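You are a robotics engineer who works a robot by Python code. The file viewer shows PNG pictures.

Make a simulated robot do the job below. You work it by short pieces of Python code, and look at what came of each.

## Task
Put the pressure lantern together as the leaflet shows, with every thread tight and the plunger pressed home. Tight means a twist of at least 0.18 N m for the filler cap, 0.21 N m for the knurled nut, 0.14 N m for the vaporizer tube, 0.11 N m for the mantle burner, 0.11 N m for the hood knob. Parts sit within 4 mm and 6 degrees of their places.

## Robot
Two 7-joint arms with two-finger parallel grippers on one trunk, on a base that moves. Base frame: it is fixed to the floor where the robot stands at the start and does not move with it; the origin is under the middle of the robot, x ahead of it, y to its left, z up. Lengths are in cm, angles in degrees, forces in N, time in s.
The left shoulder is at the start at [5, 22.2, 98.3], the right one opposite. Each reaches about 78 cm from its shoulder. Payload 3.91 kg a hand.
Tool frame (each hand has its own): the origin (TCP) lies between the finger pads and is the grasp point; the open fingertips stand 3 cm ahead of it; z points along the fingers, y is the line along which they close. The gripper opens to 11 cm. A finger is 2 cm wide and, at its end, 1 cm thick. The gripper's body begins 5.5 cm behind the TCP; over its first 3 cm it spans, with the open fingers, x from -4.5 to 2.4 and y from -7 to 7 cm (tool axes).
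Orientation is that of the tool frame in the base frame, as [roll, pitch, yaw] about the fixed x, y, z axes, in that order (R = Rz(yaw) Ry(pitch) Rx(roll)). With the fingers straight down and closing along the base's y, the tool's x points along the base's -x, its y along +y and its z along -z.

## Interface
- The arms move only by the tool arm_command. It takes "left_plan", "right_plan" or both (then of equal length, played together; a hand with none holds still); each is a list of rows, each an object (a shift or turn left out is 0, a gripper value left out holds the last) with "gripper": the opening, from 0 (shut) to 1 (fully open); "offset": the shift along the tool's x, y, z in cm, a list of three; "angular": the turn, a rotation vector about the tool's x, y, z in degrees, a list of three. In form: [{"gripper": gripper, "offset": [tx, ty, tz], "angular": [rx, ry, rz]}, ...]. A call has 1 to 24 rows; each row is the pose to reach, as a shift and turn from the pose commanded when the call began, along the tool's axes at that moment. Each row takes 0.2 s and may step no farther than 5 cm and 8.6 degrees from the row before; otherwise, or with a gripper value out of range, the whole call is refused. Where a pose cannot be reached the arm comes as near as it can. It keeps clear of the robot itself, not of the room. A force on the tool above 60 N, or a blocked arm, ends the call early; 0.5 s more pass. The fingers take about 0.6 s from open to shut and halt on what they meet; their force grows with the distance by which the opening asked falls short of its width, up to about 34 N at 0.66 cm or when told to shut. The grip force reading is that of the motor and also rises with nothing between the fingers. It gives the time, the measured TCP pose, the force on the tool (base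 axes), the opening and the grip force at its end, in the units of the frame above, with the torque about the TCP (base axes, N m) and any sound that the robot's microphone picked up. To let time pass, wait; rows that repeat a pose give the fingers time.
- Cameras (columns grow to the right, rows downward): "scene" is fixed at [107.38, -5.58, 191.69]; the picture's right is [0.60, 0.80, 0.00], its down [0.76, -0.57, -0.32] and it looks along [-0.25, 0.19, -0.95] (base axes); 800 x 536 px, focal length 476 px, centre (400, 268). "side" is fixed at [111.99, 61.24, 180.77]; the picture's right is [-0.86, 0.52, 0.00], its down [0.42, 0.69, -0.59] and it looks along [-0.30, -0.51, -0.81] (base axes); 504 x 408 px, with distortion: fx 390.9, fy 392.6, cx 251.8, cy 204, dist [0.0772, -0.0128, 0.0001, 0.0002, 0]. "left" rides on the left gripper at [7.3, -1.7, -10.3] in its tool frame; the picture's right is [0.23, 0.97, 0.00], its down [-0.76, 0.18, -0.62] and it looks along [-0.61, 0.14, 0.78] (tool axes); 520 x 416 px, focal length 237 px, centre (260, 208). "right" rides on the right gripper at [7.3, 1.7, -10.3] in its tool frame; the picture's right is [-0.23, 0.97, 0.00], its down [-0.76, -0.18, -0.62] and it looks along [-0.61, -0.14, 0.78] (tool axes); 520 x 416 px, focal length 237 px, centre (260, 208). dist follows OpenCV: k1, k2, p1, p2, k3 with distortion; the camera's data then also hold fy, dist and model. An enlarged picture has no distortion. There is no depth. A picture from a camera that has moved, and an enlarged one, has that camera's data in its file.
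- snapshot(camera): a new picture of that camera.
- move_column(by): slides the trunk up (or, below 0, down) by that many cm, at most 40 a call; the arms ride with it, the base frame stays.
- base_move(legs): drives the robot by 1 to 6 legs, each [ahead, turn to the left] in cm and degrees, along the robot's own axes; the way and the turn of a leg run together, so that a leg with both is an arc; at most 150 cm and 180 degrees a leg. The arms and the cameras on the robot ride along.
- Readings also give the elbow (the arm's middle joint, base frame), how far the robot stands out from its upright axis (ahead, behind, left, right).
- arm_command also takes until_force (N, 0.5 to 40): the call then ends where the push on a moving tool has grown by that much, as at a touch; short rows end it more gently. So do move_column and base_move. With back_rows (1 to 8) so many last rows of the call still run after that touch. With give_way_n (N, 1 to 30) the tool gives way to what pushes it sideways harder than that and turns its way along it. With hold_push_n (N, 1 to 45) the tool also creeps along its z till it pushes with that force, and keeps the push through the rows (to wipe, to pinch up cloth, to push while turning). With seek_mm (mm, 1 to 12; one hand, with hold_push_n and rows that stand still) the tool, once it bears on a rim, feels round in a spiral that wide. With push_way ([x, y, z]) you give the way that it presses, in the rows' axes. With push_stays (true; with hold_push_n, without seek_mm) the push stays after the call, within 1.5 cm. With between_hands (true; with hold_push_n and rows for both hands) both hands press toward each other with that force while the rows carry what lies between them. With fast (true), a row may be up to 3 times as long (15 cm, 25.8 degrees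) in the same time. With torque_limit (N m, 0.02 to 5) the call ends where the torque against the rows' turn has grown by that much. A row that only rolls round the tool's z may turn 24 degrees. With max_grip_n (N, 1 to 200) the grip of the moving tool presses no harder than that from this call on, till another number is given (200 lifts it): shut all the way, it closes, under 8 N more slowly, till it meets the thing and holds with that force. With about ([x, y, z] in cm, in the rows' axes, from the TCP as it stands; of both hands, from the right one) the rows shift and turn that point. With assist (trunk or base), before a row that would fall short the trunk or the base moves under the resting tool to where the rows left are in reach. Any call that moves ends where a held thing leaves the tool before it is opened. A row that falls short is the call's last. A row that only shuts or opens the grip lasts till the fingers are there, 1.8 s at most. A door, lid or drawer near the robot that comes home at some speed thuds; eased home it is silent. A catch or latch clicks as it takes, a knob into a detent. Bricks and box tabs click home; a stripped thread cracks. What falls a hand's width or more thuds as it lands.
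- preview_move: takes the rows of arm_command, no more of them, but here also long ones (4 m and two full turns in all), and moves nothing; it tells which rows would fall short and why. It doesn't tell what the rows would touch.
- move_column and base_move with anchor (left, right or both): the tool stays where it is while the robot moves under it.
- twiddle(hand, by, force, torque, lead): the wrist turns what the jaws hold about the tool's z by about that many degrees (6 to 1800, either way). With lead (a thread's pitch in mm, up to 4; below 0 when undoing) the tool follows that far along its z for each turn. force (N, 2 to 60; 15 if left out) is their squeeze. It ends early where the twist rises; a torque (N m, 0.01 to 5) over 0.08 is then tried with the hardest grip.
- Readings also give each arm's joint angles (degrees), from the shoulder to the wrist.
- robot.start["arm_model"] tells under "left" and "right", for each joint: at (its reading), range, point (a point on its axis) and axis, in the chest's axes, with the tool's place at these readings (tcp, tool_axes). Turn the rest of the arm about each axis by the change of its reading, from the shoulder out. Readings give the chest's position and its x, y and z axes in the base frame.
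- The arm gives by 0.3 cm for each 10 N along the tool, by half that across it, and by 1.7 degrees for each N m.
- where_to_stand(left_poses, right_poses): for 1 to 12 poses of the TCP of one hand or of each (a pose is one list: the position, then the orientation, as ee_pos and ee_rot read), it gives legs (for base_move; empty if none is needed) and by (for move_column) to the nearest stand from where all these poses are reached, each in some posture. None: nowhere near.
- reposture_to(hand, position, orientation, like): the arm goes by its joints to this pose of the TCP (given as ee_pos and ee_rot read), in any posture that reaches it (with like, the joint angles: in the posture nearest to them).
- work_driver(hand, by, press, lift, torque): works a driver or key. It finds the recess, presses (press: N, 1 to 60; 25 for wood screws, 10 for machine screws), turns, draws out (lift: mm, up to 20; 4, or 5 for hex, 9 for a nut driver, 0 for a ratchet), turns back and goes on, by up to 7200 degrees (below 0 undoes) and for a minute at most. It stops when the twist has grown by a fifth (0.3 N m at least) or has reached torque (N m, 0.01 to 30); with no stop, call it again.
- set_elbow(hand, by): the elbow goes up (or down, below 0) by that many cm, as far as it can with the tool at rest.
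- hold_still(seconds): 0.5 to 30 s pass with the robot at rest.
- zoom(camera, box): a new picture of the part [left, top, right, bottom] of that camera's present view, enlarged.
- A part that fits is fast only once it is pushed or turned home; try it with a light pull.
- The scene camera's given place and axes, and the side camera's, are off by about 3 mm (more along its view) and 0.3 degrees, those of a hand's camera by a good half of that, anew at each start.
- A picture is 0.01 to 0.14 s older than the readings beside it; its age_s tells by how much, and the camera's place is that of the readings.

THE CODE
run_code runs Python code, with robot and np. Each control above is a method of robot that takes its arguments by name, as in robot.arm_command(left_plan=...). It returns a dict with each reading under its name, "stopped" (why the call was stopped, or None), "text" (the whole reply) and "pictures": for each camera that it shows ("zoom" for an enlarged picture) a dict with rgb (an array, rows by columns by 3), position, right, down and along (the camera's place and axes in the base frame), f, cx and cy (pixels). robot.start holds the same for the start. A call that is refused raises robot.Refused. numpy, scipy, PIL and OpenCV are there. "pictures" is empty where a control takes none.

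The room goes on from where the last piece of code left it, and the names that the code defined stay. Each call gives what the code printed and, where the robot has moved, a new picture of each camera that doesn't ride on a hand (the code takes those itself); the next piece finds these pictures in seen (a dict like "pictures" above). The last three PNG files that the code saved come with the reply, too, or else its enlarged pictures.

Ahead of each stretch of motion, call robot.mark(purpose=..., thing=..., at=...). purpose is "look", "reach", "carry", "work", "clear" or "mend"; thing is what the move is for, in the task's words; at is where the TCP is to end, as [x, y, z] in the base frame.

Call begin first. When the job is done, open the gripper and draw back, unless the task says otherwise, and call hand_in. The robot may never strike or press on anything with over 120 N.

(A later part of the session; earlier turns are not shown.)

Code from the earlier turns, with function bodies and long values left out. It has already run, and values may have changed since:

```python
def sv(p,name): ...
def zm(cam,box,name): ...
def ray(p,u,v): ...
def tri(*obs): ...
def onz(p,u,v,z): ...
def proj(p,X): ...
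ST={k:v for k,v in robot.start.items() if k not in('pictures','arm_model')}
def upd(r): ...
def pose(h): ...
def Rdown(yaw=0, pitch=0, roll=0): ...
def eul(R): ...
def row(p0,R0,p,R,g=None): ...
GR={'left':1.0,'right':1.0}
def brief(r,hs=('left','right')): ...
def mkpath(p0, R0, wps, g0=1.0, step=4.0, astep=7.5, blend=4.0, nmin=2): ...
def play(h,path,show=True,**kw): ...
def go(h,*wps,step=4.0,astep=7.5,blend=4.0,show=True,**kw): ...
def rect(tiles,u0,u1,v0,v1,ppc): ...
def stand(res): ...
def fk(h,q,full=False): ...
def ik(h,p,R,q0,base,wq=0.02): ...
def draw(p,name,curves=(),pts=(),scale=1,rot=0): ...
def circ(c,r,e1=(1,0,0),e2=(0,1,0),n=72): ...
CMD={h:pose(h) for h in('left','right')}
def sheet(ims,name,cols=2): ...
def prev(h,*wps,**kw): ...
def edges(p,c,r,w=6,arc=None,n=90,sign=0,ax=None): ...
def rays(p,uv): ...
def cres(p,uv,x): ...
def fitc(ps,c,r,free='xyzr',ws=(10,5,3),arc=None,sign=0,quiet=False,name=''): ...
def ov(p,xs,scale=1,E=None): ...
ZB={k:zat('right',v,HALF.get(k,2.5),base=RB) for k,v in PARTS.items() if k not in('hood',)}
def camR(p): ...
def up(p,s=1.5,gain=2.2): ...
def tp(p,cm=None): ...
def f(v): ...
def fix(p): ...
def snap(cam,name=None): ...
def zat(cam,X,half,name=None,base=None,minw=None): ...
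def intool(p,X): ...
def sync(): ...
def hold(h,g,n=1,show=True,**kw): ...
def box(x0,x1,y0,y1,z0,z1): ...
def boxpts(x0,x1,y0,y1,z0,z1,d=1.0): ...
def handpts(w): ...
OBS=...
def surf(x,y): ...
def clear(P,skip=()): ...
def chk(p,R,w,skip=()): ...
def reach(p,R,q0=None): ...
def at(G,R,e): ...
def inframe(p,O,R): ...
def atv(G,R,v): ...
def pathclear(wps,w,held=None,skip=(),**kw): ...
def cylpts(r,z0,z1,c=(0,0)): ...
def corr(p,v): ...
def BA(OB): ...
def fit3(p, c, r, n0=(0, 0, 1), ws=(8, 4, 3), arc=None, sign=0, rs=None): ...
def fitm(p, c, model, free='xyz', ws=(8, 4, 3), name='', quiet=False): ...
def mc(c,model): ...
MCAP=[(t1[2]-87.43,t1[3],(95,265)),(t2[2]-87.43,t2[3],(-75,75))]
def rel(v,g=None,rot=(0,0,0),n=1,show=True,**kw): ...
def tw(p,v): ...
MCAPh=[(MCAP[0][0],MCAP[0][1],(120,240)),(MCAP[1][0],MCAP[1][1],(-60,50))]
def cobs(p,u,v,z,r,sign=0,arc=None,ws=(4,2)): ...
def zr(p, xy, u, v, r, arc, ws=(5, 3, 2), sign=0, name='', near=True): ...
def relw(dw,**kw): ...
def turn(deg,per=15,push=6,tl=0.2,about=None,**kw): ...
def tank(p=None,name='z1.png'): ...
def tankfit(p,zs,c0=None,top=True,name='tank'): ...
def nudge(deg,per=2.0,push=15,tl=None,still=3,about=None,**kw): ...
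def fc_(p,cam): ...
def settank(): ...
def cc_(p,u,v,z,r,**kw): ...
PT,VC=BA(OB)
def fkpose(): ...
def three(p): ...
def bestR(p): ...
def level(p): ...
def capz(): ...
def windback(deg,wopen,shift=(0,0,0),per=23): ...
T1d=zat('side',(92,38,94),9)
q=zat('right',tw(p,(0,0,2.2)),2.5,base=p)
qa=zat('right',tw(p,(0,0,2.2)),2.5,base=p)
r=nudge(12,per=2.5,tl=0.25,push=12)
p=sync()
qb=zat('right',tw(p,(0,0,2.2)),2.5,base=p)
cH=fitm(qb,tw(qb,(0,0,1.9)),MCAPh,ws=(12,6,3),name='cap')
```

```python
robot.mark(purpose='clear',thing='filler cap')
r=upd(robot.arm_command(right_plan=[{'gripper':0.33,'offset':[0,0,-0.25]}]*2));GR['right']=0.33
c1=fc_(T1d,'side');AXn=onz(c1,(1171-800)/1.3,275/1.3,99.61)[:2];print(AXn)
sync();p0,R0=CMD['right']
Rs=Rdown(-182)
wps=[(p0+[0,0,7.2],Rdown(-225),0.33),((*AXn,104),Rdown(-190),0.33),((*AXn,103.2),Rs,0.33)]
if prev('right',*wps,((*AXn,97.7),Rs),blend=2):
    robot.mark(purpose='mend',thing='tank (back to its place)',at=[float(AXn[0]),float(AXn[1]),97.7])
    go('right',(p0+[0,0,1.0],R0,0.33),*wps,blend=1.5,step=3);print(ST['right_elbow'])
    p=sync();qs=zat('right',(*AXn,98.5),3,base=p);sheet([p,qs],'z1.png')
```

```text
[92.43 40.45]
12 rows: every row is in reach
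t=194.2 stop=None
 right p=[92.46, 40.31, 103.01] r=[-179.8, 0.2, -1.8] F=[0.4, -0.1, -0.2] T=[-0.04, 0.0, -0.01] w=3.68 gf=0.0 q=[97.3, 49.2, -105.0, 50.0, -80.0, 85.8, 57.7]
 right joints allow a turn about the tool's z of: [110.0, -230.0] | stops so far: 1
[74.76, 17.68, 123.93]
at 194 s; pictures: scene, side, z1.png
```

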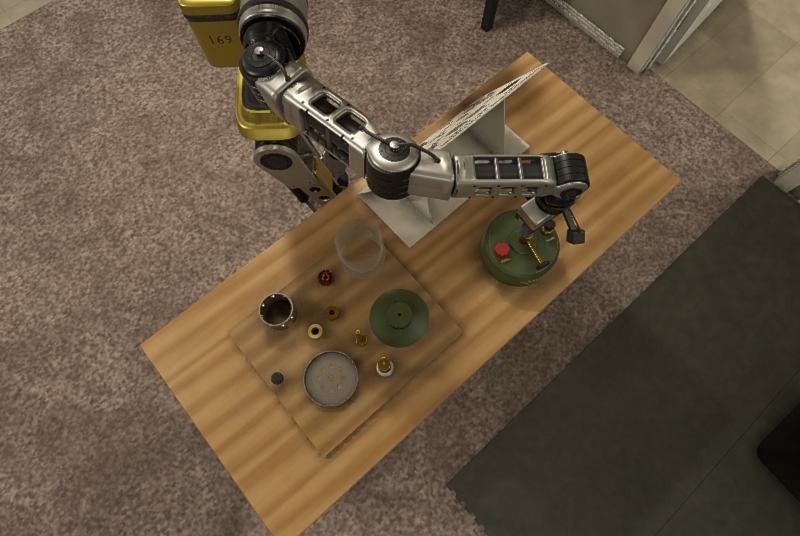

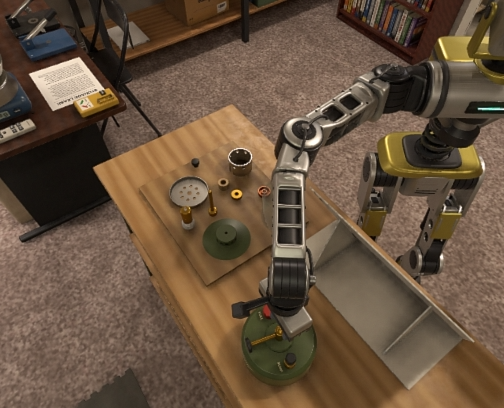

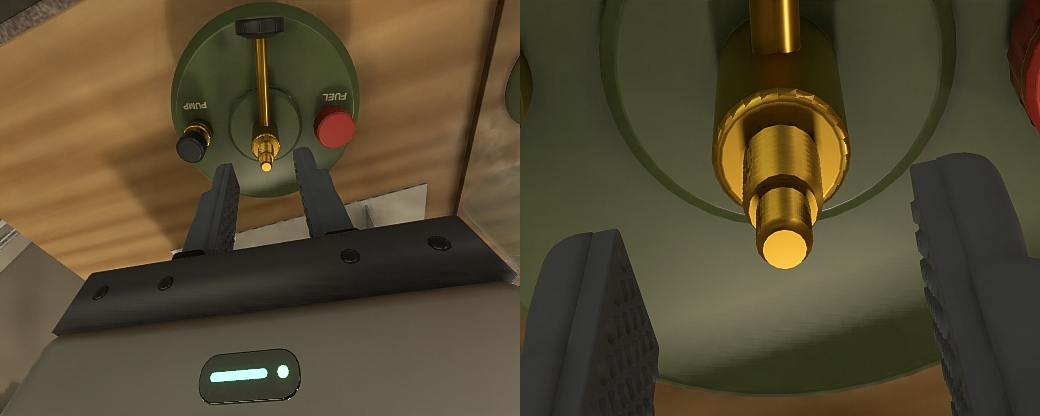

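```python
xs=fitc(qs,onz(qs,265,249,99.6),0.297,free='xyz',ws=(4,2),name='stem top');print(intool(qs,xs))
qc=zat('right',onz(p,335,129,94.2),2.5,base=p);cH=fitm(qc,onz(p,336,130,94.2),MCAP,ws=(12,6,3),name='cap')
bc=np.degrees(np.arctan2(*(cH[:2]-xs[:2])[::-1]));print('cap bearing',bc,'cap top',99.61-(xs[2]-cH[2]))
yw=(bc-90+360)%360-360;print(yw)
Rs=Rdown(yw)
r=go('right',((*xs[:2],101),Rs,0.32),((*xs[:2],xs[2]-1.9),Rs,0.3),step=2,blend=1,until_force=4)
p=sync();q=zat('right',(*xs[:2],96),3,base=p)
sf=fitc(q,(*xs[:2],93.0),1.061,free='xy',arc=[(-85,-35),(35,85)],ws=(10,5,3),name='stem foot');print(intool(q,sf))
sheet([p,ov(q,[sf])],'z1.png');print(ST['right_elbow'])
```

```text
stem top x 92.398 y 40.390 z 99.686 r 0.297 n [90] med 0.002
[-0.05  0.1   3.42]
cap at 91.195 34.696 94.208 tool [-1.07  5.85  8.88] n [42, 37] med 0.004
cap bearing -101.93210129548874 cap top 94.13258834700407
-191.93210129548874
t=196.8 stop=None
 right p=[92.28, 40.26, 97.98] r=[179.9, -0.3, -11.9] F=[0.7, 0.1, -0.1] T=[-0.03, -0.01, 0.01] w=3.37 gf=0.1 q=[91.6, 49.0, -105.4, 49.9, -80.2, 79.9, 67.8]
 right joints allow a turn about the tool's z of: [100.0, -240.0] | stops so far: 1
stem foot x 92.462 y 40.432 z 93.000 r 1.061 n [23] med 0.009
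[-0.04 -0.14  4.99]
[74.58, 17.78, 121.97]
at 197 s; pictures: scene, side, z1.png
```

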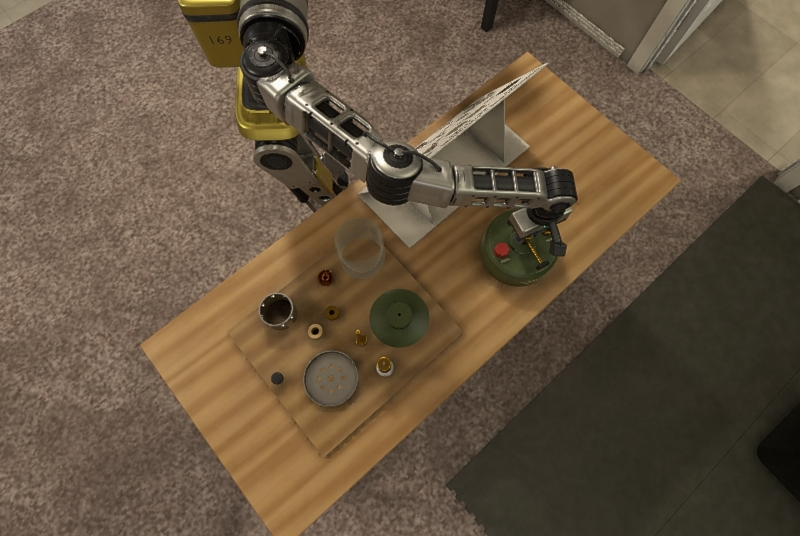

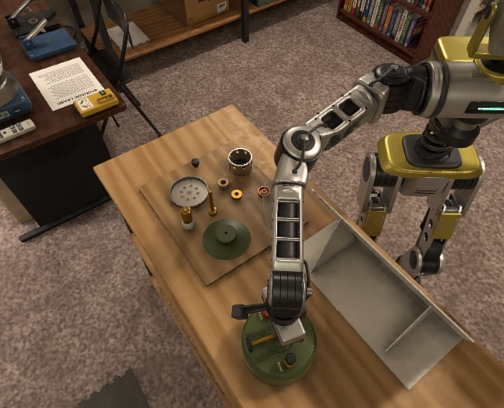

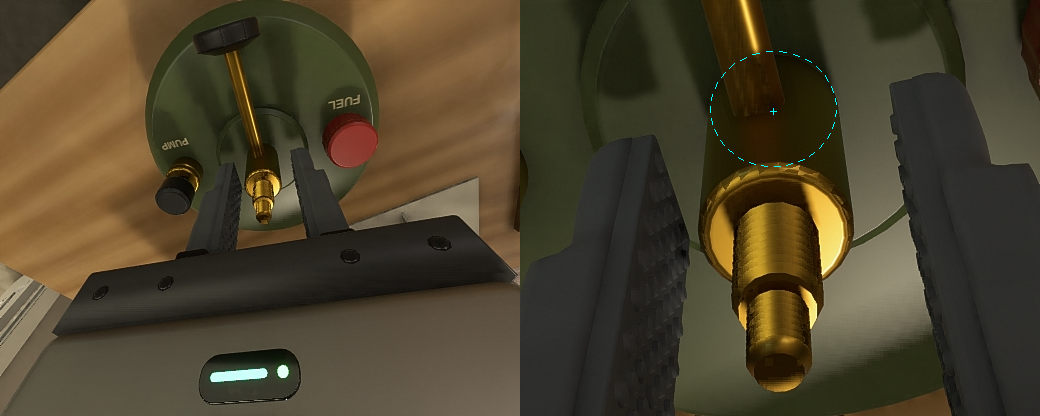

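```python
r=upd(robot.arm_command(right_plan=[{'offset':[-0.04,-0.13,0.25],'gripper':0.28},{'offset':[-0.04,-0.13,0.25],'gripper':0.0}],max_grip_n=200));GR['right']=0;brief(r,('right',))
sync();p0,R0=CMD['right'];zg=p0[2]
A0=np.array([93.88,30.59]);y0=-191.9;y1=4.2
wps=[(p0+[0,0,0.9],Rdown(y0+4))]+[((*(p0[:2]+(A0-p0[:2])*s_),zg+0.9),Rdown(y0+(y1-y0)*s_)) for s_ in(0.33,0.66,0.97)]+[((*A0,zg+0.6),Rdown(y1))]
if prev('right',*wps,astep=8.4,step=1.5,blend=0.3):
    robot.mark(purpose='mend',thing='tank (back to its place)',at=[93.88,30.59,float(zg)])
    go('right',*wps,astep=8.4,step=1.5,blend=0.3);print(ST['right_elbow'])
p=sync();sv(p,'r.png');three(p)
```

```text
t=197.4 stop=None
 right p=[92.42, 40.3, 97.91] r=[-180.0, -0.3, -11.9] F=[-2.2, -3.0, 4.1] T=[0.06, 0.02, 0.04] w=2.17 gf=33.8 q=[91.3, 48.5, -105.3, 49.0, -80.0, 79.8, 67.5]
 right joints allow a turn about the tool's z of: [100.0, -240.0] | stops so far: 1
25 rows: right hand would fall short: row 22, 23, 24 (row 22: joint 6, 7 at its end (1 is at the shoulder); short by 0.2 cm and 44.0 degrees; another posture of the arm reaches the last pose; with assist the robot looks for a place from which the rows are in reach)
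ee [92.42 40.3  97.91] z axis (deg) [ 0.29 -0.06] yaw -11.9
cam [92.4  40.4  97.95] z axis (deg) [ 0.22 -0.09] yaw -11.85
fk [92.3  40.35 97.89] z axis (deg) [ 0.18 -0.06] yaw -11.96
at 197 s; pictures: scene, side, r.png
```

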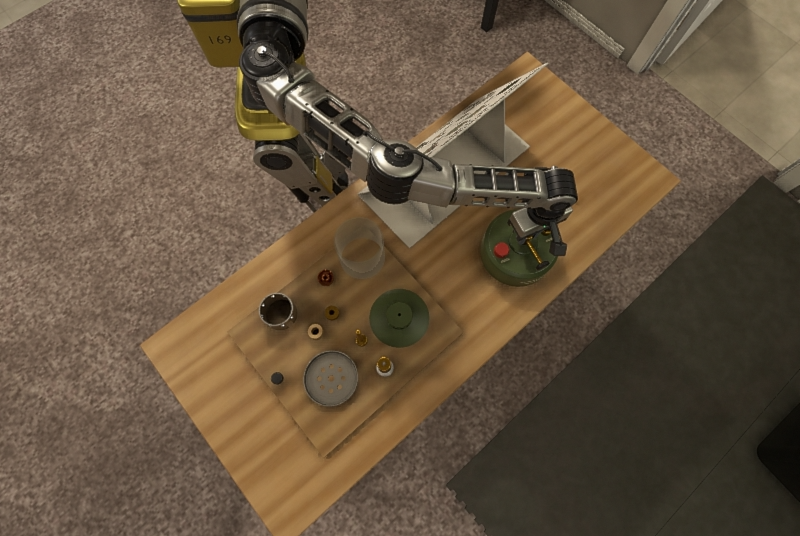

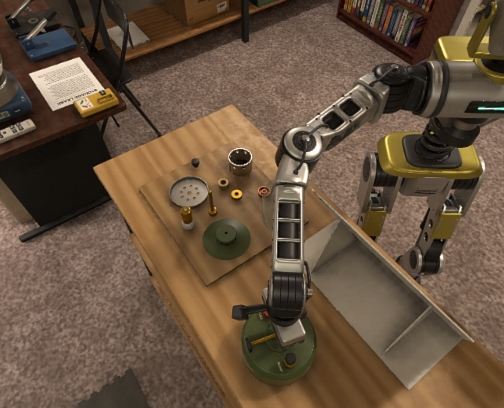

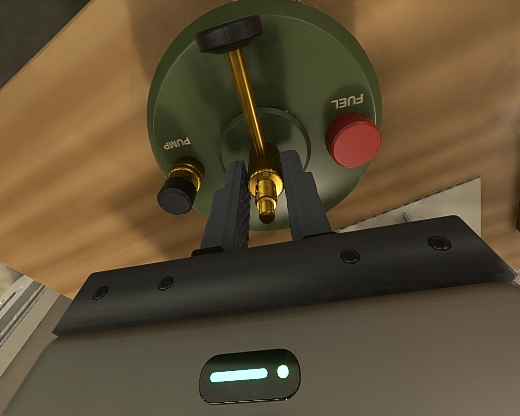

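```python
def unwrap(rows):
    prev_=np.zeros(3)
    for d in rows:
        v=np.array(d['angular']);n=np.linalg.norm(v)
        if n>1e-6:
            alt=v*(1-360/n)
            if np.linalg.norm(alt-prev_)<np.linalg.norm(v-prev_): v=alt
        d['angular']=[float(x) for x in v];prev_=v
    return rows
def prev(h,*wps,**kw):
    p0,R0=CMD[h];path=mkpath(p0,R0,wps,GR[h],**kw)
    idx=np.unique(np.linspace(0,len(path)-1,min(24,len(path))).round().astype(int))
    t=robot.preview_move(**{h+'_plan':unwrap([row(p0,R0,*path[i]) for i in idx])})['text'];print(len(path),'rows:',t);return t.startswith('every row is in reach')
if prev('right',*wps,astep=8.2,step=1.5,blend=0.3):
    robot.mark(purpose='mend',thing='tank (back to its place)',at=[93.88,30.59,float(zg)])
    go('right',*wps,astep=8.2,step=1.5,blend=0.3);print(ST['right_elbow'])
p=sync();sv(p,'r.png');three(p)
```

```text
26 rows: every row is in reach
t=204.3 stop=None
 right p=[93.73, 30.67, 98.15] r=[179.9, -0.2, -175.8] F=[0.0, 0.7, -11.8] T=[-0.02, 0.03, -0.02] w=2.18 gf=34.3 q=[91.7, 66.1, -102.3, 63.8, -84.5, 80.8, -130.9]
 right joints allow a turn about the tool's z of: [300.0, -40.0] | stops so far: 1
[75.03, 8.99, 121.63]
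ee [93.73 30.67 98.15] z axis (deg) [-0.21  0.09] yaw -175.8
cam [93.89 30.58 98.01] z axis (deg) [-0.33  0.11] yaw -176.05
fk [93.78 30.59 98.03] z axis (deg) [-0.22 -0.06] yaw -175.89
at 204 s; pictures: scene, side, r.png
```

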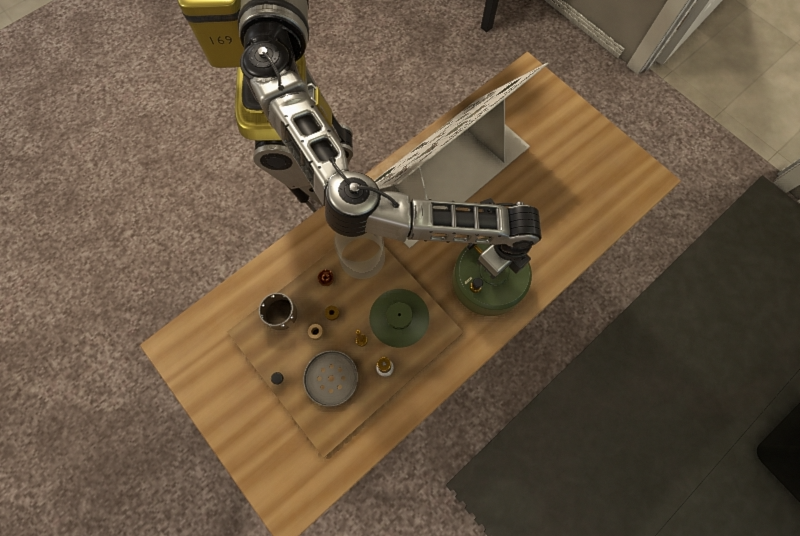

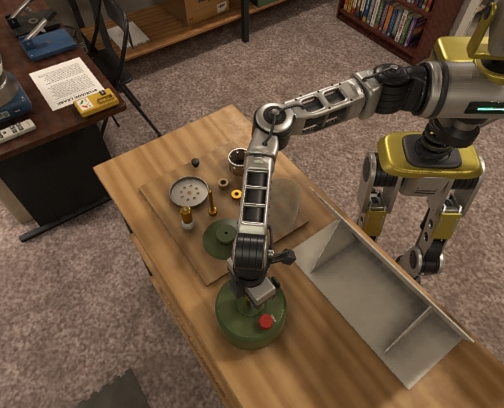

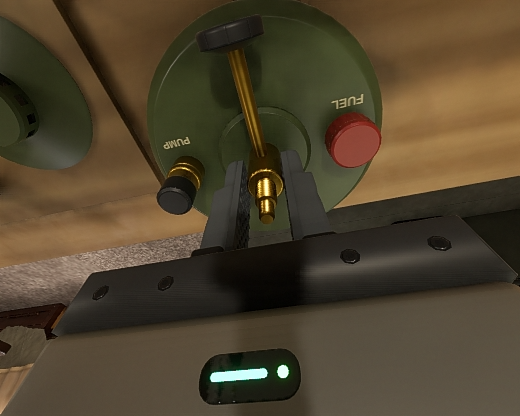

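```python
r=upd(robot.arm_command(right_plan=[{'offset':[0,0,z_]} for z_ in(0.3,0.55,0.72,0.72)]));brief(r,('right',))
robot.mark(purpose='clear',thing='tank')
hold('right',0.3)
p=sync();TE=p;qc=zat('right',tw(p,(0,5.85,3.7)),2.5,base=p);cH=fitm(qc,tw(p,(0,5.85,3.7)),MCAP,ws=(16,8,4,3),name='cap')
qs=zat('right',tw(p,(0,0,1)),3,base=p)
sf=fitc(qs,(*tw(p,(0,0,4.8))[:2],cH[2]-1.13),1.061,free='xy',arc=[(-85,-35),(35,85)],ws=(10,5,3),name='stem foot')
sheet([ov(qc,mc(cH,MCAP)),ov(qs,[sf])],'z1.png')
# slot of the collar
cZ=corr(ZB['collar'],VC['B']);CO=PT['collar']
def oncyl(p,u,v,c,r,far=True):
    o,d=ray(p,u,v);a=d[0]**2+d[1]**2;e=o[:2]-c[:2];b=2*e@d[:2];cc=e@e-r*r;t=(-b+(1 if far else -1)*np.sqrt(b*b-4*a*cc))/(2*a);X=o+t*d
    return round(float(np.degrees(np.arctan2(X[1]-c[1],X[0]-c[0]))),1),round(float(X[2]),2)
print([oncyl(cZ,u,v,CO,3.42) for u,v in[(405,129),(375,183),(372,120),(343,168)]])
```

```text
t=205.2 stop=None
 right p=[93.91, 30.7, 97.85] r=[180.0, -0.1, -176.1] F=[2.5, -0.1, -0.7] T=[-0.06, 0.03, 0.04] w=2.18 gf=34.3 q=[91.3, 65.8, -102.2, 63.4, -84.4, 80.4, -130.8]
 right joints allow a turn about the tool's z of: [300.0, -40.0] | stops so far: 1
t=206.9 stop=None
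 right p=[93.87, 30.58, 97.77] r=[179.9, -0.2, -176.0] F=[-1.2, 0.3, 0.6] T=[0.05, -0.01, -0.03] w=3.26 gf=0.1 q=[91.0, 65.7, -102.0, 62.9, -84.3, 80.4, -131.3]
 right joints allow a turn about the tool's z of: [300.0, -40.0] | stops so far: 1
cap at 93.521 36.667 94.211 tool [-0.03  5.89  3.63] n [42, 37] med 0.005
stem foot x 93.862 y 30.862 z 93.081 r 1.061 n [23] med 0.015
[(18.9, 88.82), (-2.3, 88.97), (18.9, 86.11), (-3.0, 85.98)]
at 207 s; pictures: scene, side, z1.png
```

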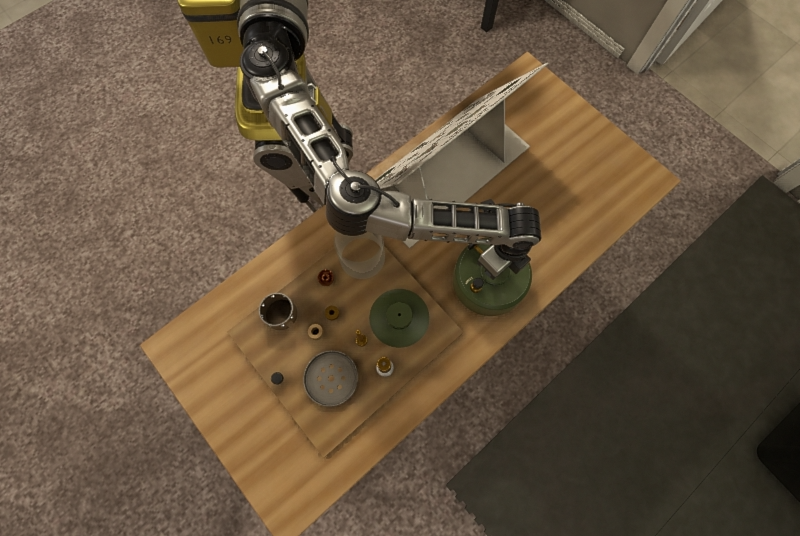

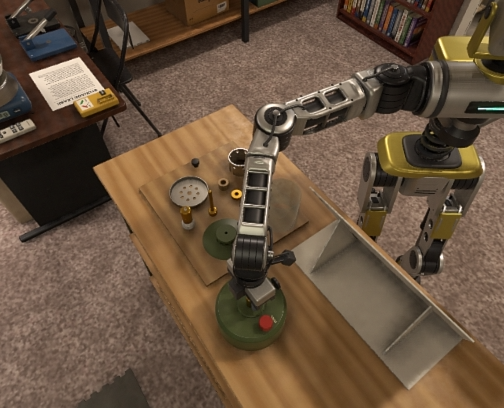

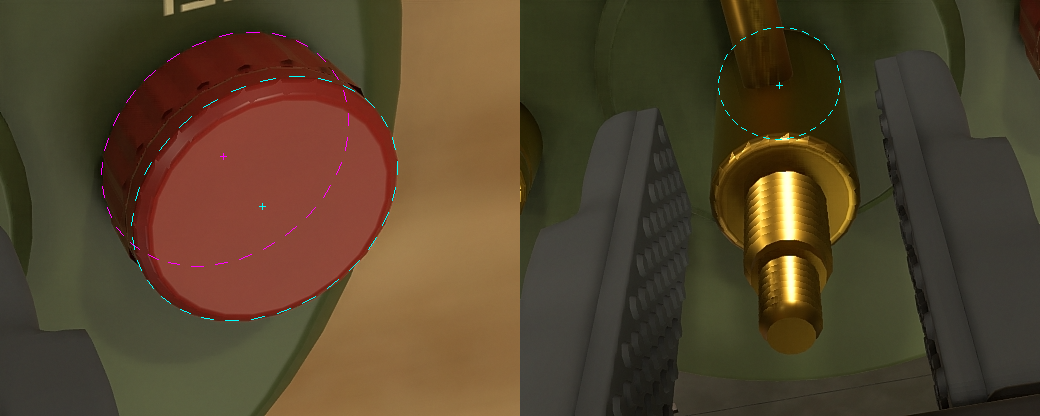

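```python
AX=np.array([93.88,30.68]);FU=AX+5.85*np.array([np.cos(np.radians(94)),np.sin(np.radians(94))]);PU=2*AX-FU;settank();OBS['pump']=(*PU,1.3,96.45)
OBS['collar']=(*CO[:2],3.66,90.9)
p0=CMD['right'][0];Rco=Rdown(-30)
wps=[(p0+[0,0,6.8],Rdown(2),0.32),((88,12,104.5),Rdown(-12),0.6),((79,-7,100),Rdown(-26),0.82),((*CO[:2],96.2),Rco,0.82)]
print(pathclear(wps,9,skip=('pump','stem'),blend=2.5))
if prev('right',*wps,((*CO[:2],92.2),Rco),blend=2.5):
    robot.mark(purpose='reach',thing='collar',at=[float(CO[0]),float(CO[1]),92.3])
    go('right',*wps,blend=2.5);print(ST['right_elbow'])
    p=sync();q=zat('right',CO-[0,0,1.5],4.5,base=p)
    ci=fitc(q,CO,3.42,free='xyz',sign=1,ws=(16,8,4,2),name='inner');print(intool(q,ci))
    sheet([p,ov(q,[ci],1.5)],'z1.png')
```

```text
(2.3, 'capon', array([93.9, 30.8, 99.8]))
17 rows: every row is in reach
t=210.8 stop=None
 right p=[71.83, -12.71, 95.95] r=[179.9, 0.1, 149.8] F=[-0.7, -0.3, 0.5] T=[-0.02, 0.01, -0.01] w=9.04 gf=0.0 q=[65.9, 146.9, -106.6, 109.9, -78.9, 55.5, -137.2]
 right joints allow a turn about the tool's z of: [360.0, -30.0] | stops so far: 1
[48.31, -15.88, 130.49]
inner x 71.764 y -12.275 z 91.029 r 3.420 n [90] med 0.002
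[0.38 0.17 4.86]
at 211 s; pictures: scene, side, z1.png
```

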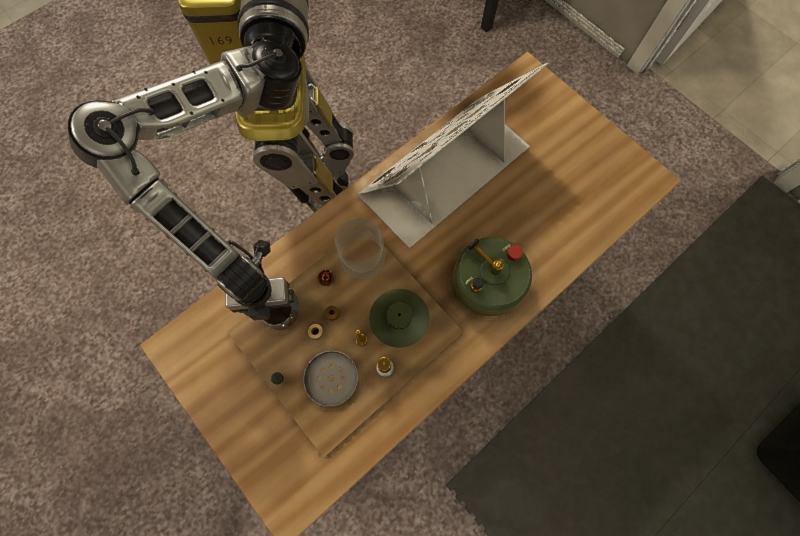

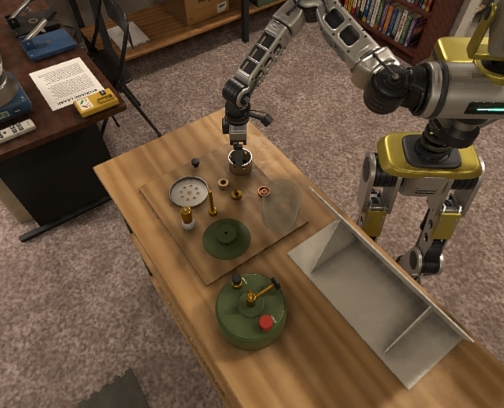

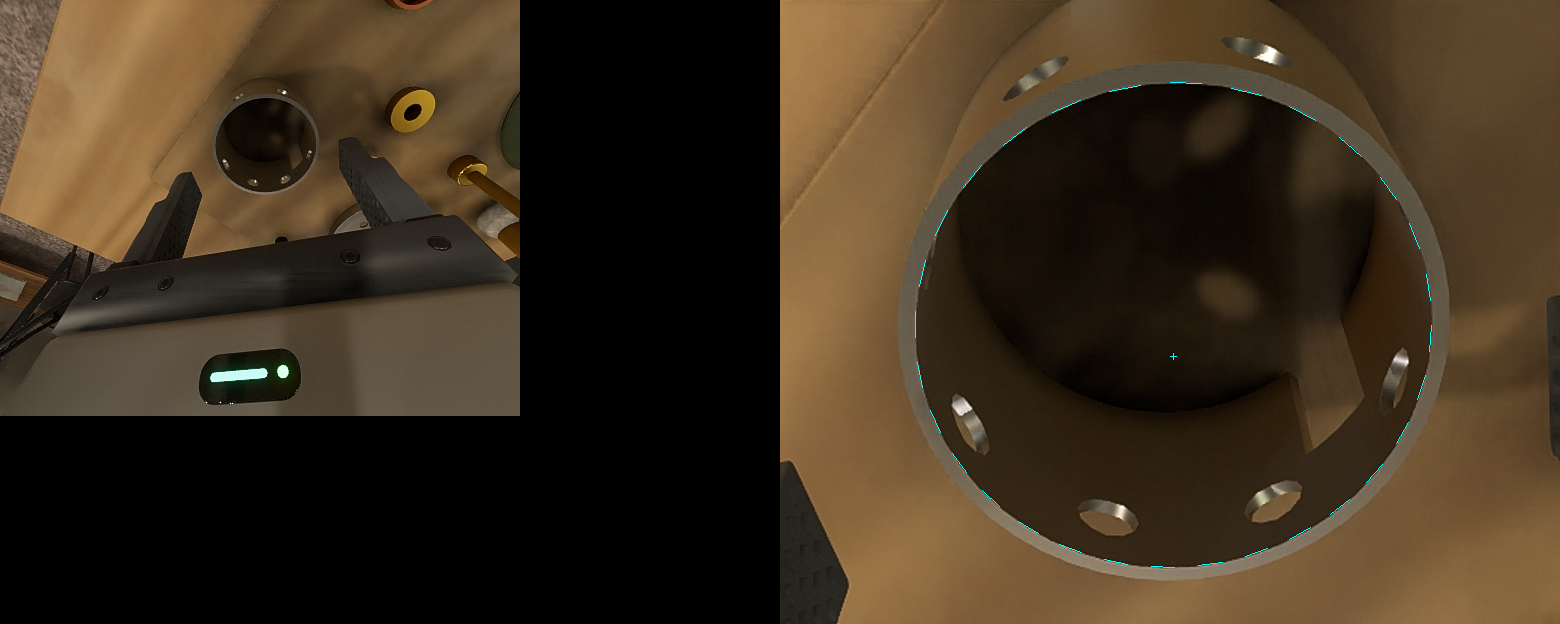

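```python
sl=[oncyl(q,(u-780)/1.5,v/1.5,ci,3.42) for u,v in[(1365,397),(1307,455),(1341,318),(1289,373)]];print(sl)
SLOT=np.mean([s_[0] for s_ in sl]);print(SLOT)
r=go('right',((*ci[:2],ci[2]+3.3),Rco),((*ci[:2],ci[2]+1.2),Rco,0.78),step=2,blend=1,until_force=3)
p=sync();q=zat('right',tw(p,(0,0,2.2)),4.6,base=p)
c2=fitc(q,tw(p,(0,0,1.2)),3.42,free='xyz',sign=1,ws=(16,8,4,2),name='inner');t_=intool(q,c2);print(t_)
if not r['stopped'] and abs(t_[0])<0.35 and abs(t_[1])<0.35:
    r=upd(robot.arm_command(right_plan=[{'offset':[t_[0],t_[1],0],'gripper':0.72},{'offset':[t_[0],t_[1],0],'gripper':0.0}],max_grip_n=14));GR['right']=0;brief(r,('right',))
p=sync();q=zat('right',tw(p,(0,0,2.2)),4.6,base=p)
c2=fitc(q,tw(p,(0,0,t_[2])),3.42,free='xyz',sign=1,ws=(10,6,4,2),name='inner');HELD=intool(q,c2);print(HELD)
sheet([ov(q,[c2],2)],'z1.png',1)
```

```text
[(18.9, 89.06), (-3.0, 89.07), (19.1, 86.13), (-3.1, 86.14)]
7.975
t=212.7 stop=None
 right p=[71.35, -12.26, 92.02] r=[179.9, 0.2, 150.1] F=[-0.3, 0.4, -1.1] T=[0.02, 0.01, 0.03] w=8.64 gf=0.1 q=[58.8, 140.1, -113.9, 109.1, -76.0, 41.6, -136.6]
 right joints allow a turn about the tool's z of: [360.0, -30.0] | stops so far: 1
inner x 71.804 y -12.369 z 90.919 r 3.420 n [90] med 0.003
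[-0.24  0.06  1.09]
t=214.0 stop=None
 right p=[71.74, -12.4, 92.08] r=[179.9, 0.2, 150.1] F=[-0.3, -0.1, 0.0] T=[0.0, -0.02, -0.01] w=7.35 gf=13.2 q=[58.9, 139.7, -113.7, 108.5, -75.7, 42.0, -136.8]
 right joints allow a turn about the tool's z of: [360.0, -30.0] | stops so far: 1
inner x 71.857 y -12.300 z 90.894 r 3.420 n [90] med 0.003
[0.04 0.02 1.12]
at 214 s; pictures: scene, side, z1.png
```

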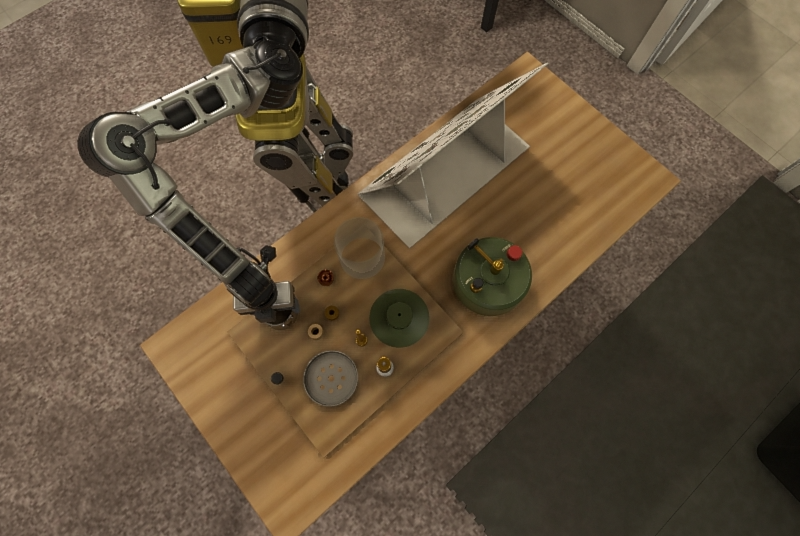

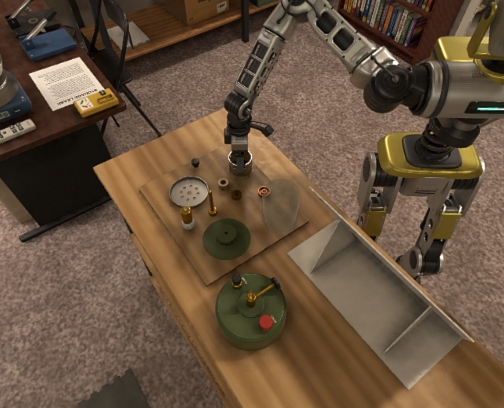

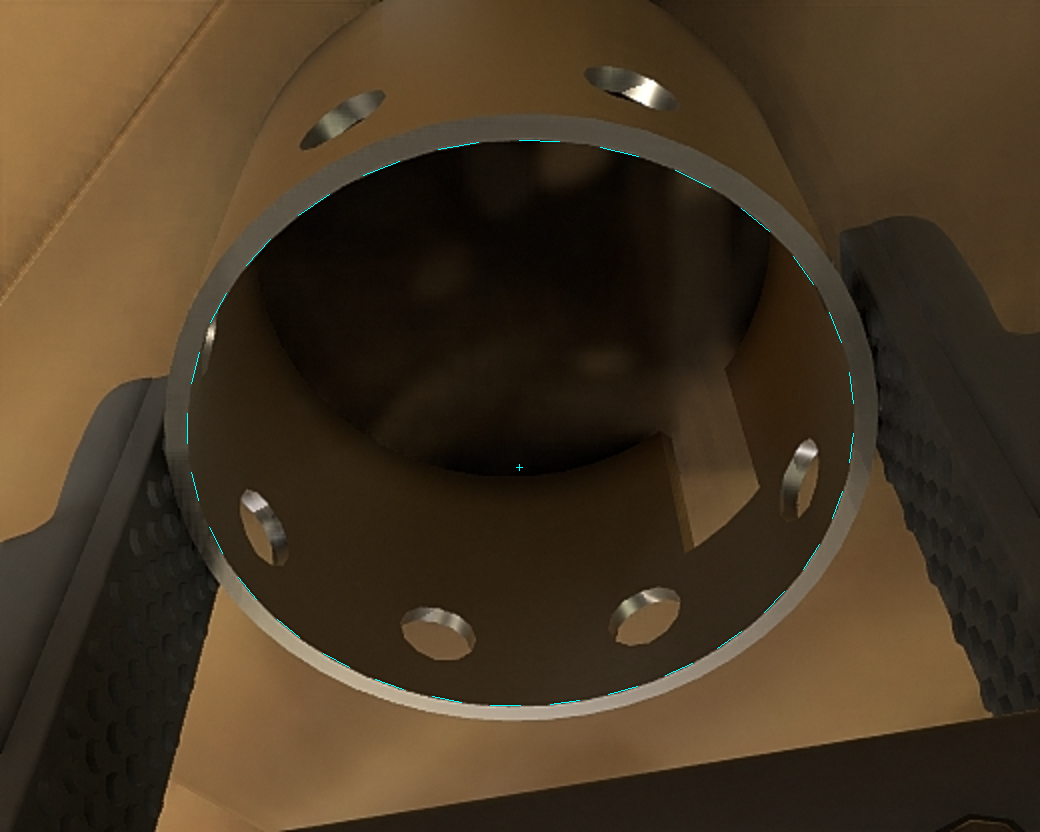

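```python
sl=[oncyl(q,u/2,v/2,c2,3.42) for u,v in[(760,488),(686,552),(725,369),(661,433)]];print(sl)
yaw_of=lambda R:(eul(R)[2]-180)
SLOTREL=(np.mean([s_[0] for s_ in sl])-yaw_of(p['Rt'])+180)%360-180;print('slot minus yaw',SLOTREL)
yT=184-SLOTREL-360;print(yT)
del OBS['collar']
p0=CMD['right'][0]
wps=[(p0+[0.3,0.3,3.0],Rdown(-32)),((77.5,-5,98.5),Rdown(-55)),((81,2,103.5),Rdown(-85))]
wps2=[((87,14,107.5),Rdown(-140)),((*AX,107.6),Rdown(yT+8)),((*AX,107),Rdown(yT))]
print(pathclear(wps+wps2,7.35,cylpts(3.7,1.1,6.1),blend=2.5))
if prev('right',*wps,*wps2,((*AX,98.4),Rdown(yT)),blend=2.5):
    robot.mark(purpose='carry',thing='collar onto the tank',at=[float(AX[0]),float(AX[1]),98.5])
    go('right',*wps,blend=2.5);print(ST['right_elbow'])
```

```text
[(19.2, 88.92), (-2.7, 88.88), (19.0, 85.92), (-3.1, 85.98)]
slot minus yaw 37.89878214701125
-213.89878214701125
(1.8, 'stem', array([ 92.3,  27. , 107.6]))
29 rows: every row is in reach
t=216.4 stop=None
 right p=[81.01, 2.0, 103.39] r=[-179.8, 0.0, 94.9] F=[-0.1, -0.2, -0.1] T=[-0.02, 0.0, -0.02] w=7.35 gf=13.1 q=[36.4, 132.2, -71.2, 109.6, -62.9, 57.9, -63.4]
 right joints allow a turn about the tool's z of: [280.0, -110.0] | stops so far: 1
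[58.81, -9.4, 137.02]
at 216 s; pictures: scene, side
```

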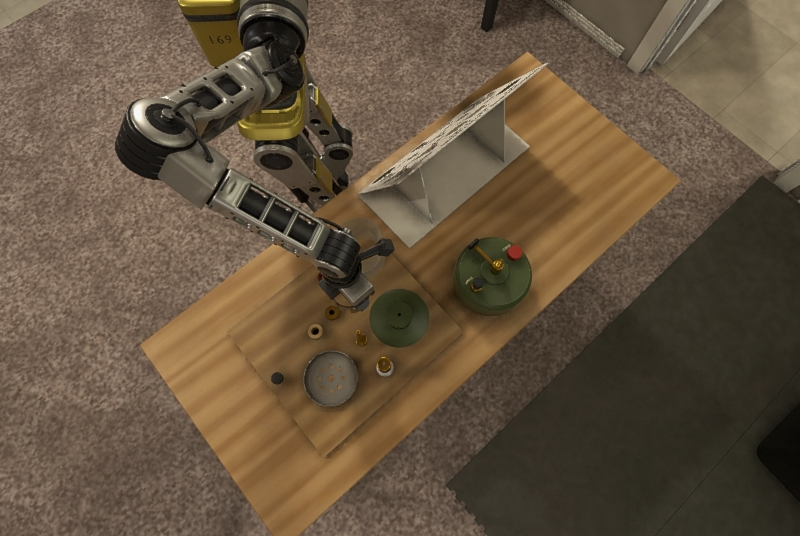

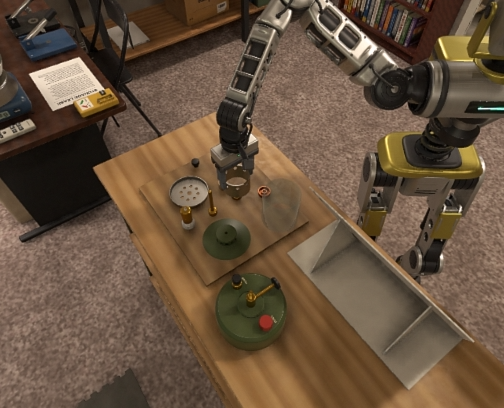

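```python
import inspect
print(pose('right')[0], eul(pose('right')[1]) if 'eul' in globals() else '')
print(CMD, GR)
print(OBS)
for k in ['right_joint angles','right_elbow','chest position','right_gripper_width','trunk travel left (down, up)']:
    print(k,ST[k])
print(robot.start['arm_model']['right'])
```

```text
[ 81.01   2.   103.39] [-179.8    0.    94.9]
{'left': (array([ 19.21,  72.11, 138.97]), Rotation.from_matrix(array([[-0.21, -0.94,  0.25],
                            [-0.61,  0.33,  0.72],
                            [-0.77,  0.  , -0.64]]))), 'right': (array([ 81. ,   2. , 103.5]), Rotation.from_matrix(array([[-0.09,  1.  ,  0.  ],
                            [ 1.  ,  0.09,  0.  ],
                            [ 0.  ,  0.  , -1.  ]])))} {'left': 1.0, 'right': 0.0}
{'knob': (83.6, -20.5, 1.3, 88.2), 'plunger': (80.26, -8.3, 1.7, 88.1), 'nut': (78.6, -3, 1.5, 87.2), 'plate': (90.3, -11.3, 5.75, 87.7), 'tube': (87.6, -1.3, 1.2, 96.2), 'burner': (95.6, -0.7, 1.9, 94.6), 'hood': (88.5, 8.6, 5.9, 89), 'cup': (71, 0.6, 1.6, 87.4), 'glass': (72, 11, 5.4, 98), 'tank': (np.float64(93.88), np.float64(30.68), 8.4, 92.4), 'stem': (np.float64(93.88), np.float64(30.68), 1.1, 99.7), 'pump': (np.float64(94.28807537140312), np.float64(24.844250305980026), 1.3, 96.45), 'valve': (np.float64(86.59778243310328), np.float64(30.17077774166789), 1.6, 96.5), 'capon': (np.float64(93.47192462859687), np.float64(36.51574969401997), 1.6, 94.5)}
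right_joint angles [36.4, 132.2, -71.2, 109.6, -62.9, 57.9, -63.4]
right_elbow [58.81, -9.4, 137.02]
chest position [24.24, 20.54, 121.66]
right_gripper_width 7.35
trunk travel left (down, up) [-45.9, 2.4]
{'at': [149.84, 13.08, -113.19, 58.4, -36.57, 115.16, -134.54], 'range': [[-66.0, 170.0], [-23.0, 147.0], [-147.0, 147.0], [2.0, 144.0], [-164.0, 164.0], [-115.0, 115.0], [-172.0, 172.0]], 'point': [[5.0, -15.78, 0.0], [5.0, -22.22, 0.0], [9.37, -24.24, 7.52], [20.45, -27.17, 25.03], [26.68, -22.55, 30.41], [39.12, -9.94, 38.75], [39.13, -9.94, 33.25]], 'axis': [[0.0, -1.0, 0.0], [0.8646, 0.0, -0.5024], [0.4894, -0.2263, 0.8422], [-0.75, 0.3836, 0.5389], [0.6354, 0.644, 0.426], [-0.7118, 0.7024, -0.0003], [0.0008, 0.0004, -1.0]], 'slides': [False, False, False, False, False, False, False], 'tcp': [39.14, -9.93, 19.75], 'tool_axes': [[-1.0, 0.0015, -0.0008], [0.0015, 1.0, 0.0004], [0.0008, 0.0004, -1.0]]}
at 216 s; pictures: none, as the robot has not moved
```

```python
robot.mark(purpose='carry',thing='collar',at=[float(AX[0]),float(AX[1]),98.5])
upd(robot.set_elbow(hand='right',by=-16))
print(ST['right_joint angles'],ST['right_elbow'],ST['chest position'],ST['stopped'])
p=sync()
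print(pose('right')[0],yaw_of(pose('right')[1]))
print(prev('right',*wps2,blend=2.5))
```

```text
[89.0, 125.7, -87.6, 109.6, -88.8, 91.4, -55.1] [57.57, -14.94, 121.94] [24.15, 20.44, 121.31] None
[ 81.01   1.98 103.39] -85.0
19 rows: every row is in reach
True
at 218 s; pictures: scene, side
```

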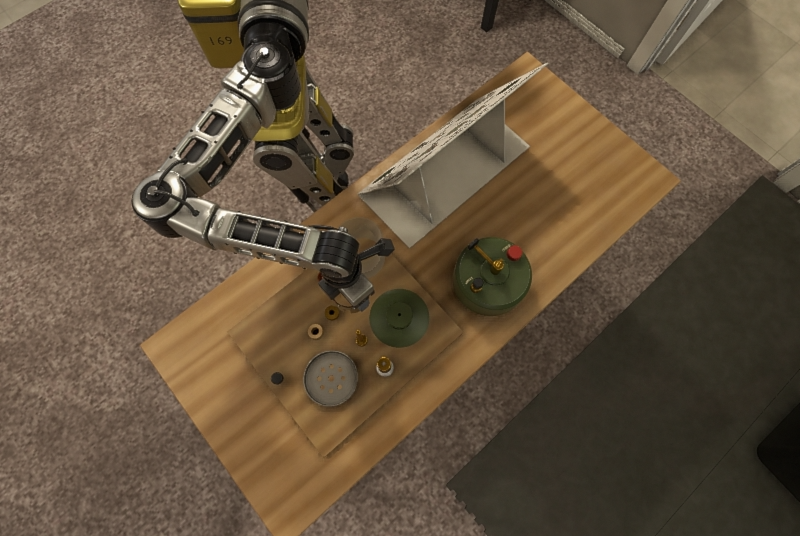

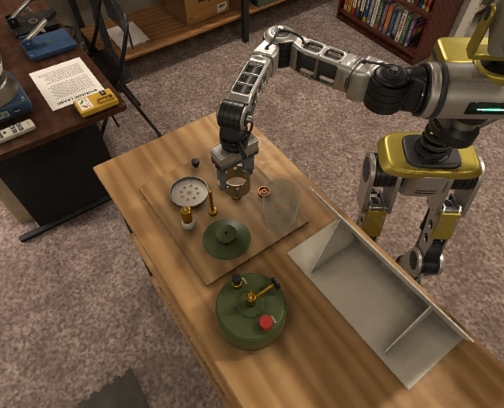

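```python
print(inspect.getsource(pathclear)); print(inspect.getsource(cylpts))
print(pathclear(wps2,7.35,held=cylpts(3.7,1.1,6.1),blend=2.5))
go('right',*wps2,blend=2.5)
p=sync()
print(ST['right_joint angles'],ST['right_elbow'],ST['chest position'],ST['stopped'])
sv(up(p),'h.png')
```

```text
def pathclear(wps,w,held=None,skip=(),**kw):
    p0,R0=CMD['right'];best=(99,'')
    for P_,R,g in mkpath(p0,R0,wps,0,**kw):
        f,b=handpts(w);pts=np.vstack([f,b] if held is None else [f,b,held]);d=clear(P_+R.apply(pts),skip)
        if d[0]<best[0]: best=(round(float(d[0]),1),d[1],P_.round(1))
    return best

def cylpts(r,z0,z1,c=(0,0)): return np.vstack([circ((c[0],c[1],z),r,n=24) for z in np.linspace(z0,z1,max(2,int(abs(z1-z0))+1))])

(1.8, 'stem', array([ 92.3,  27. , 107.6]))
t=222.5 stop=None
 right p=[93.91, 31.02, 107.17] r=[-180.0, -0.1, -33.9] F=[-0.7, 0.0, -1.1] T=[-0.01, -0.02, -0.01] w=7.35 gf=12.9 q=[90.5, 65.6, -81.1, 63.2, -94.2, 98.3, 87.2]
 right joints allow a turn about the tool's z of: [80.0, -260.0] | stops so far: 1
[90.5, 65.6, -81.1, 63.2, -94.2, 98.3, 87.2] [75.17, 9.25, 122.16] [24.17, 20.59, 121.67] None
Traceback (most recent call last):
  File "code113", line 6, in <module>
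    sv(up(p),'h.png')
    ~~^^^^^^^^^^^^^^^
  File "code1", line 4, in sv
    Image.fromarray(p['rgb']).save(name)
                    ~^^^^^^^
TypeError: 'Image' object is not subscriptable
at 222 s; pictures: scene, side
```

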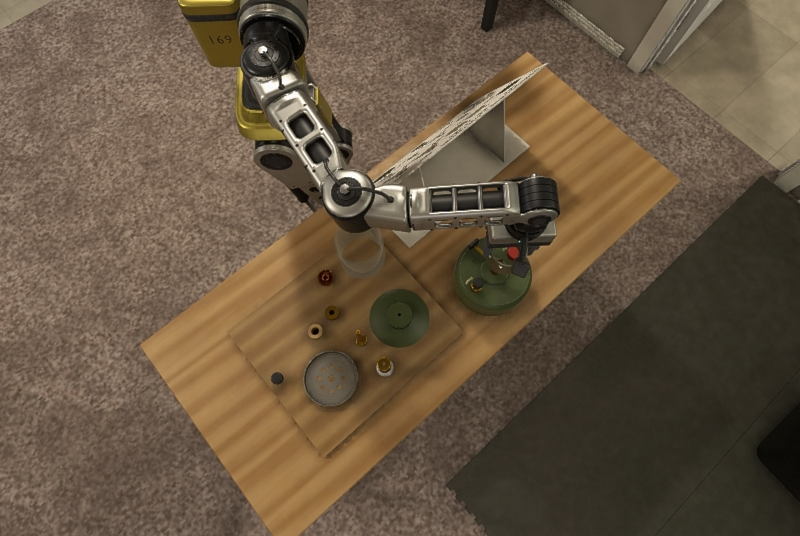

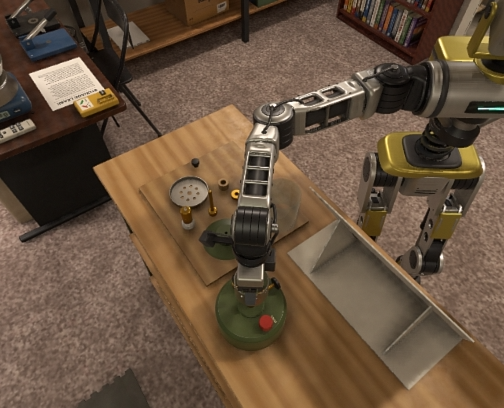

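```python
up(p).save('h.png')
```

```text
at 222 s; pictures: h.png
```

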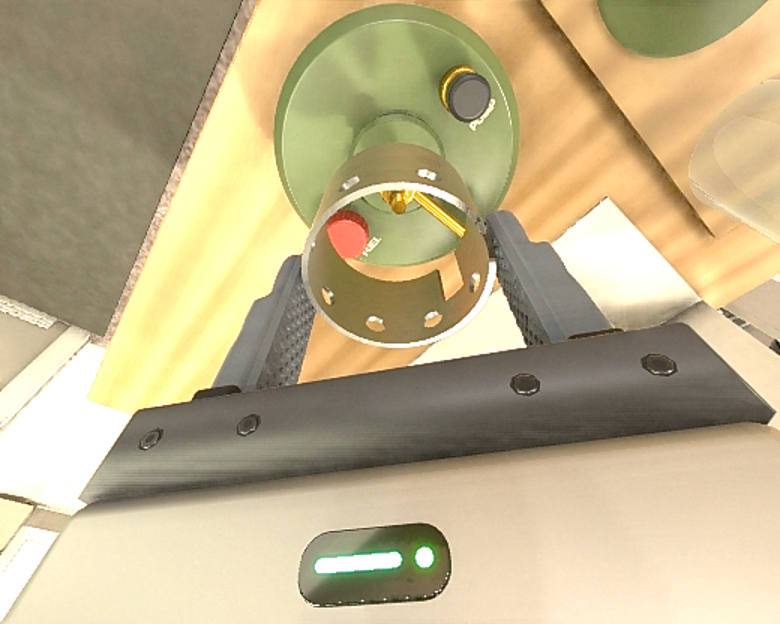

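```python
z=zat('right',(*AX,96),7.5,base=p)
z['tcp']=p['tcp'];z['Rt']=p['Rt']
sv(z,'z.png')
print(z['rgb'].shape, z['f'])
ct=tw(z,HELD)
print(ct)
ov(z,[[*ct,3.45],[*ct,3.69],[ct[0],ct[1],ct[2]-4.95,3.45],[*AX,99.61,0.297],[*AX,93.0,3.0],[*AX,92.39,3.2],[*AX,96.75,1.07]],scale=1).save('o.png')
```

```text
(416, 520, 3) 589.6
[ 93.9   31.01 106.05]
at 222 s; pictures: z.png, o.png
```

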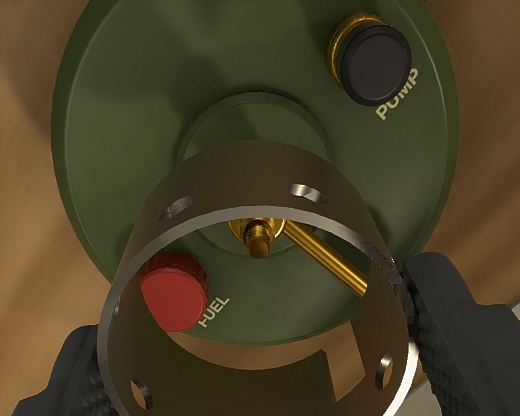

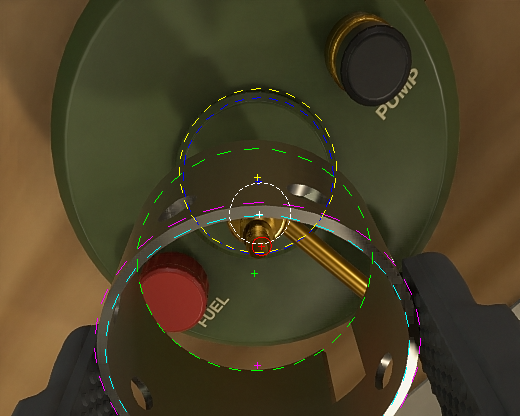

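```python
zb=zat('right',(*AX,94.5),4.6,base=p); zb['tcp']=p['tcp'];zb['Rt']=p['Rt']
zs_=zat('right',(AX[0]-3,AX[1],100),3.2,base=p); zs_['tcp']=p['tcp'];zs_['Rt']=p['Rt']
zc=zat('right',ct-[0,0,1.5],5,base=p); zc['tcp']=p['tcp'];zc['Rt']=p['Rt']
sheet([up(zb,1.5,1.6),up(zs_,1.5,1.6),up(zc,1.5,1.6)],'s.png')
```

```text
at 222 s; pictures: s.png
```

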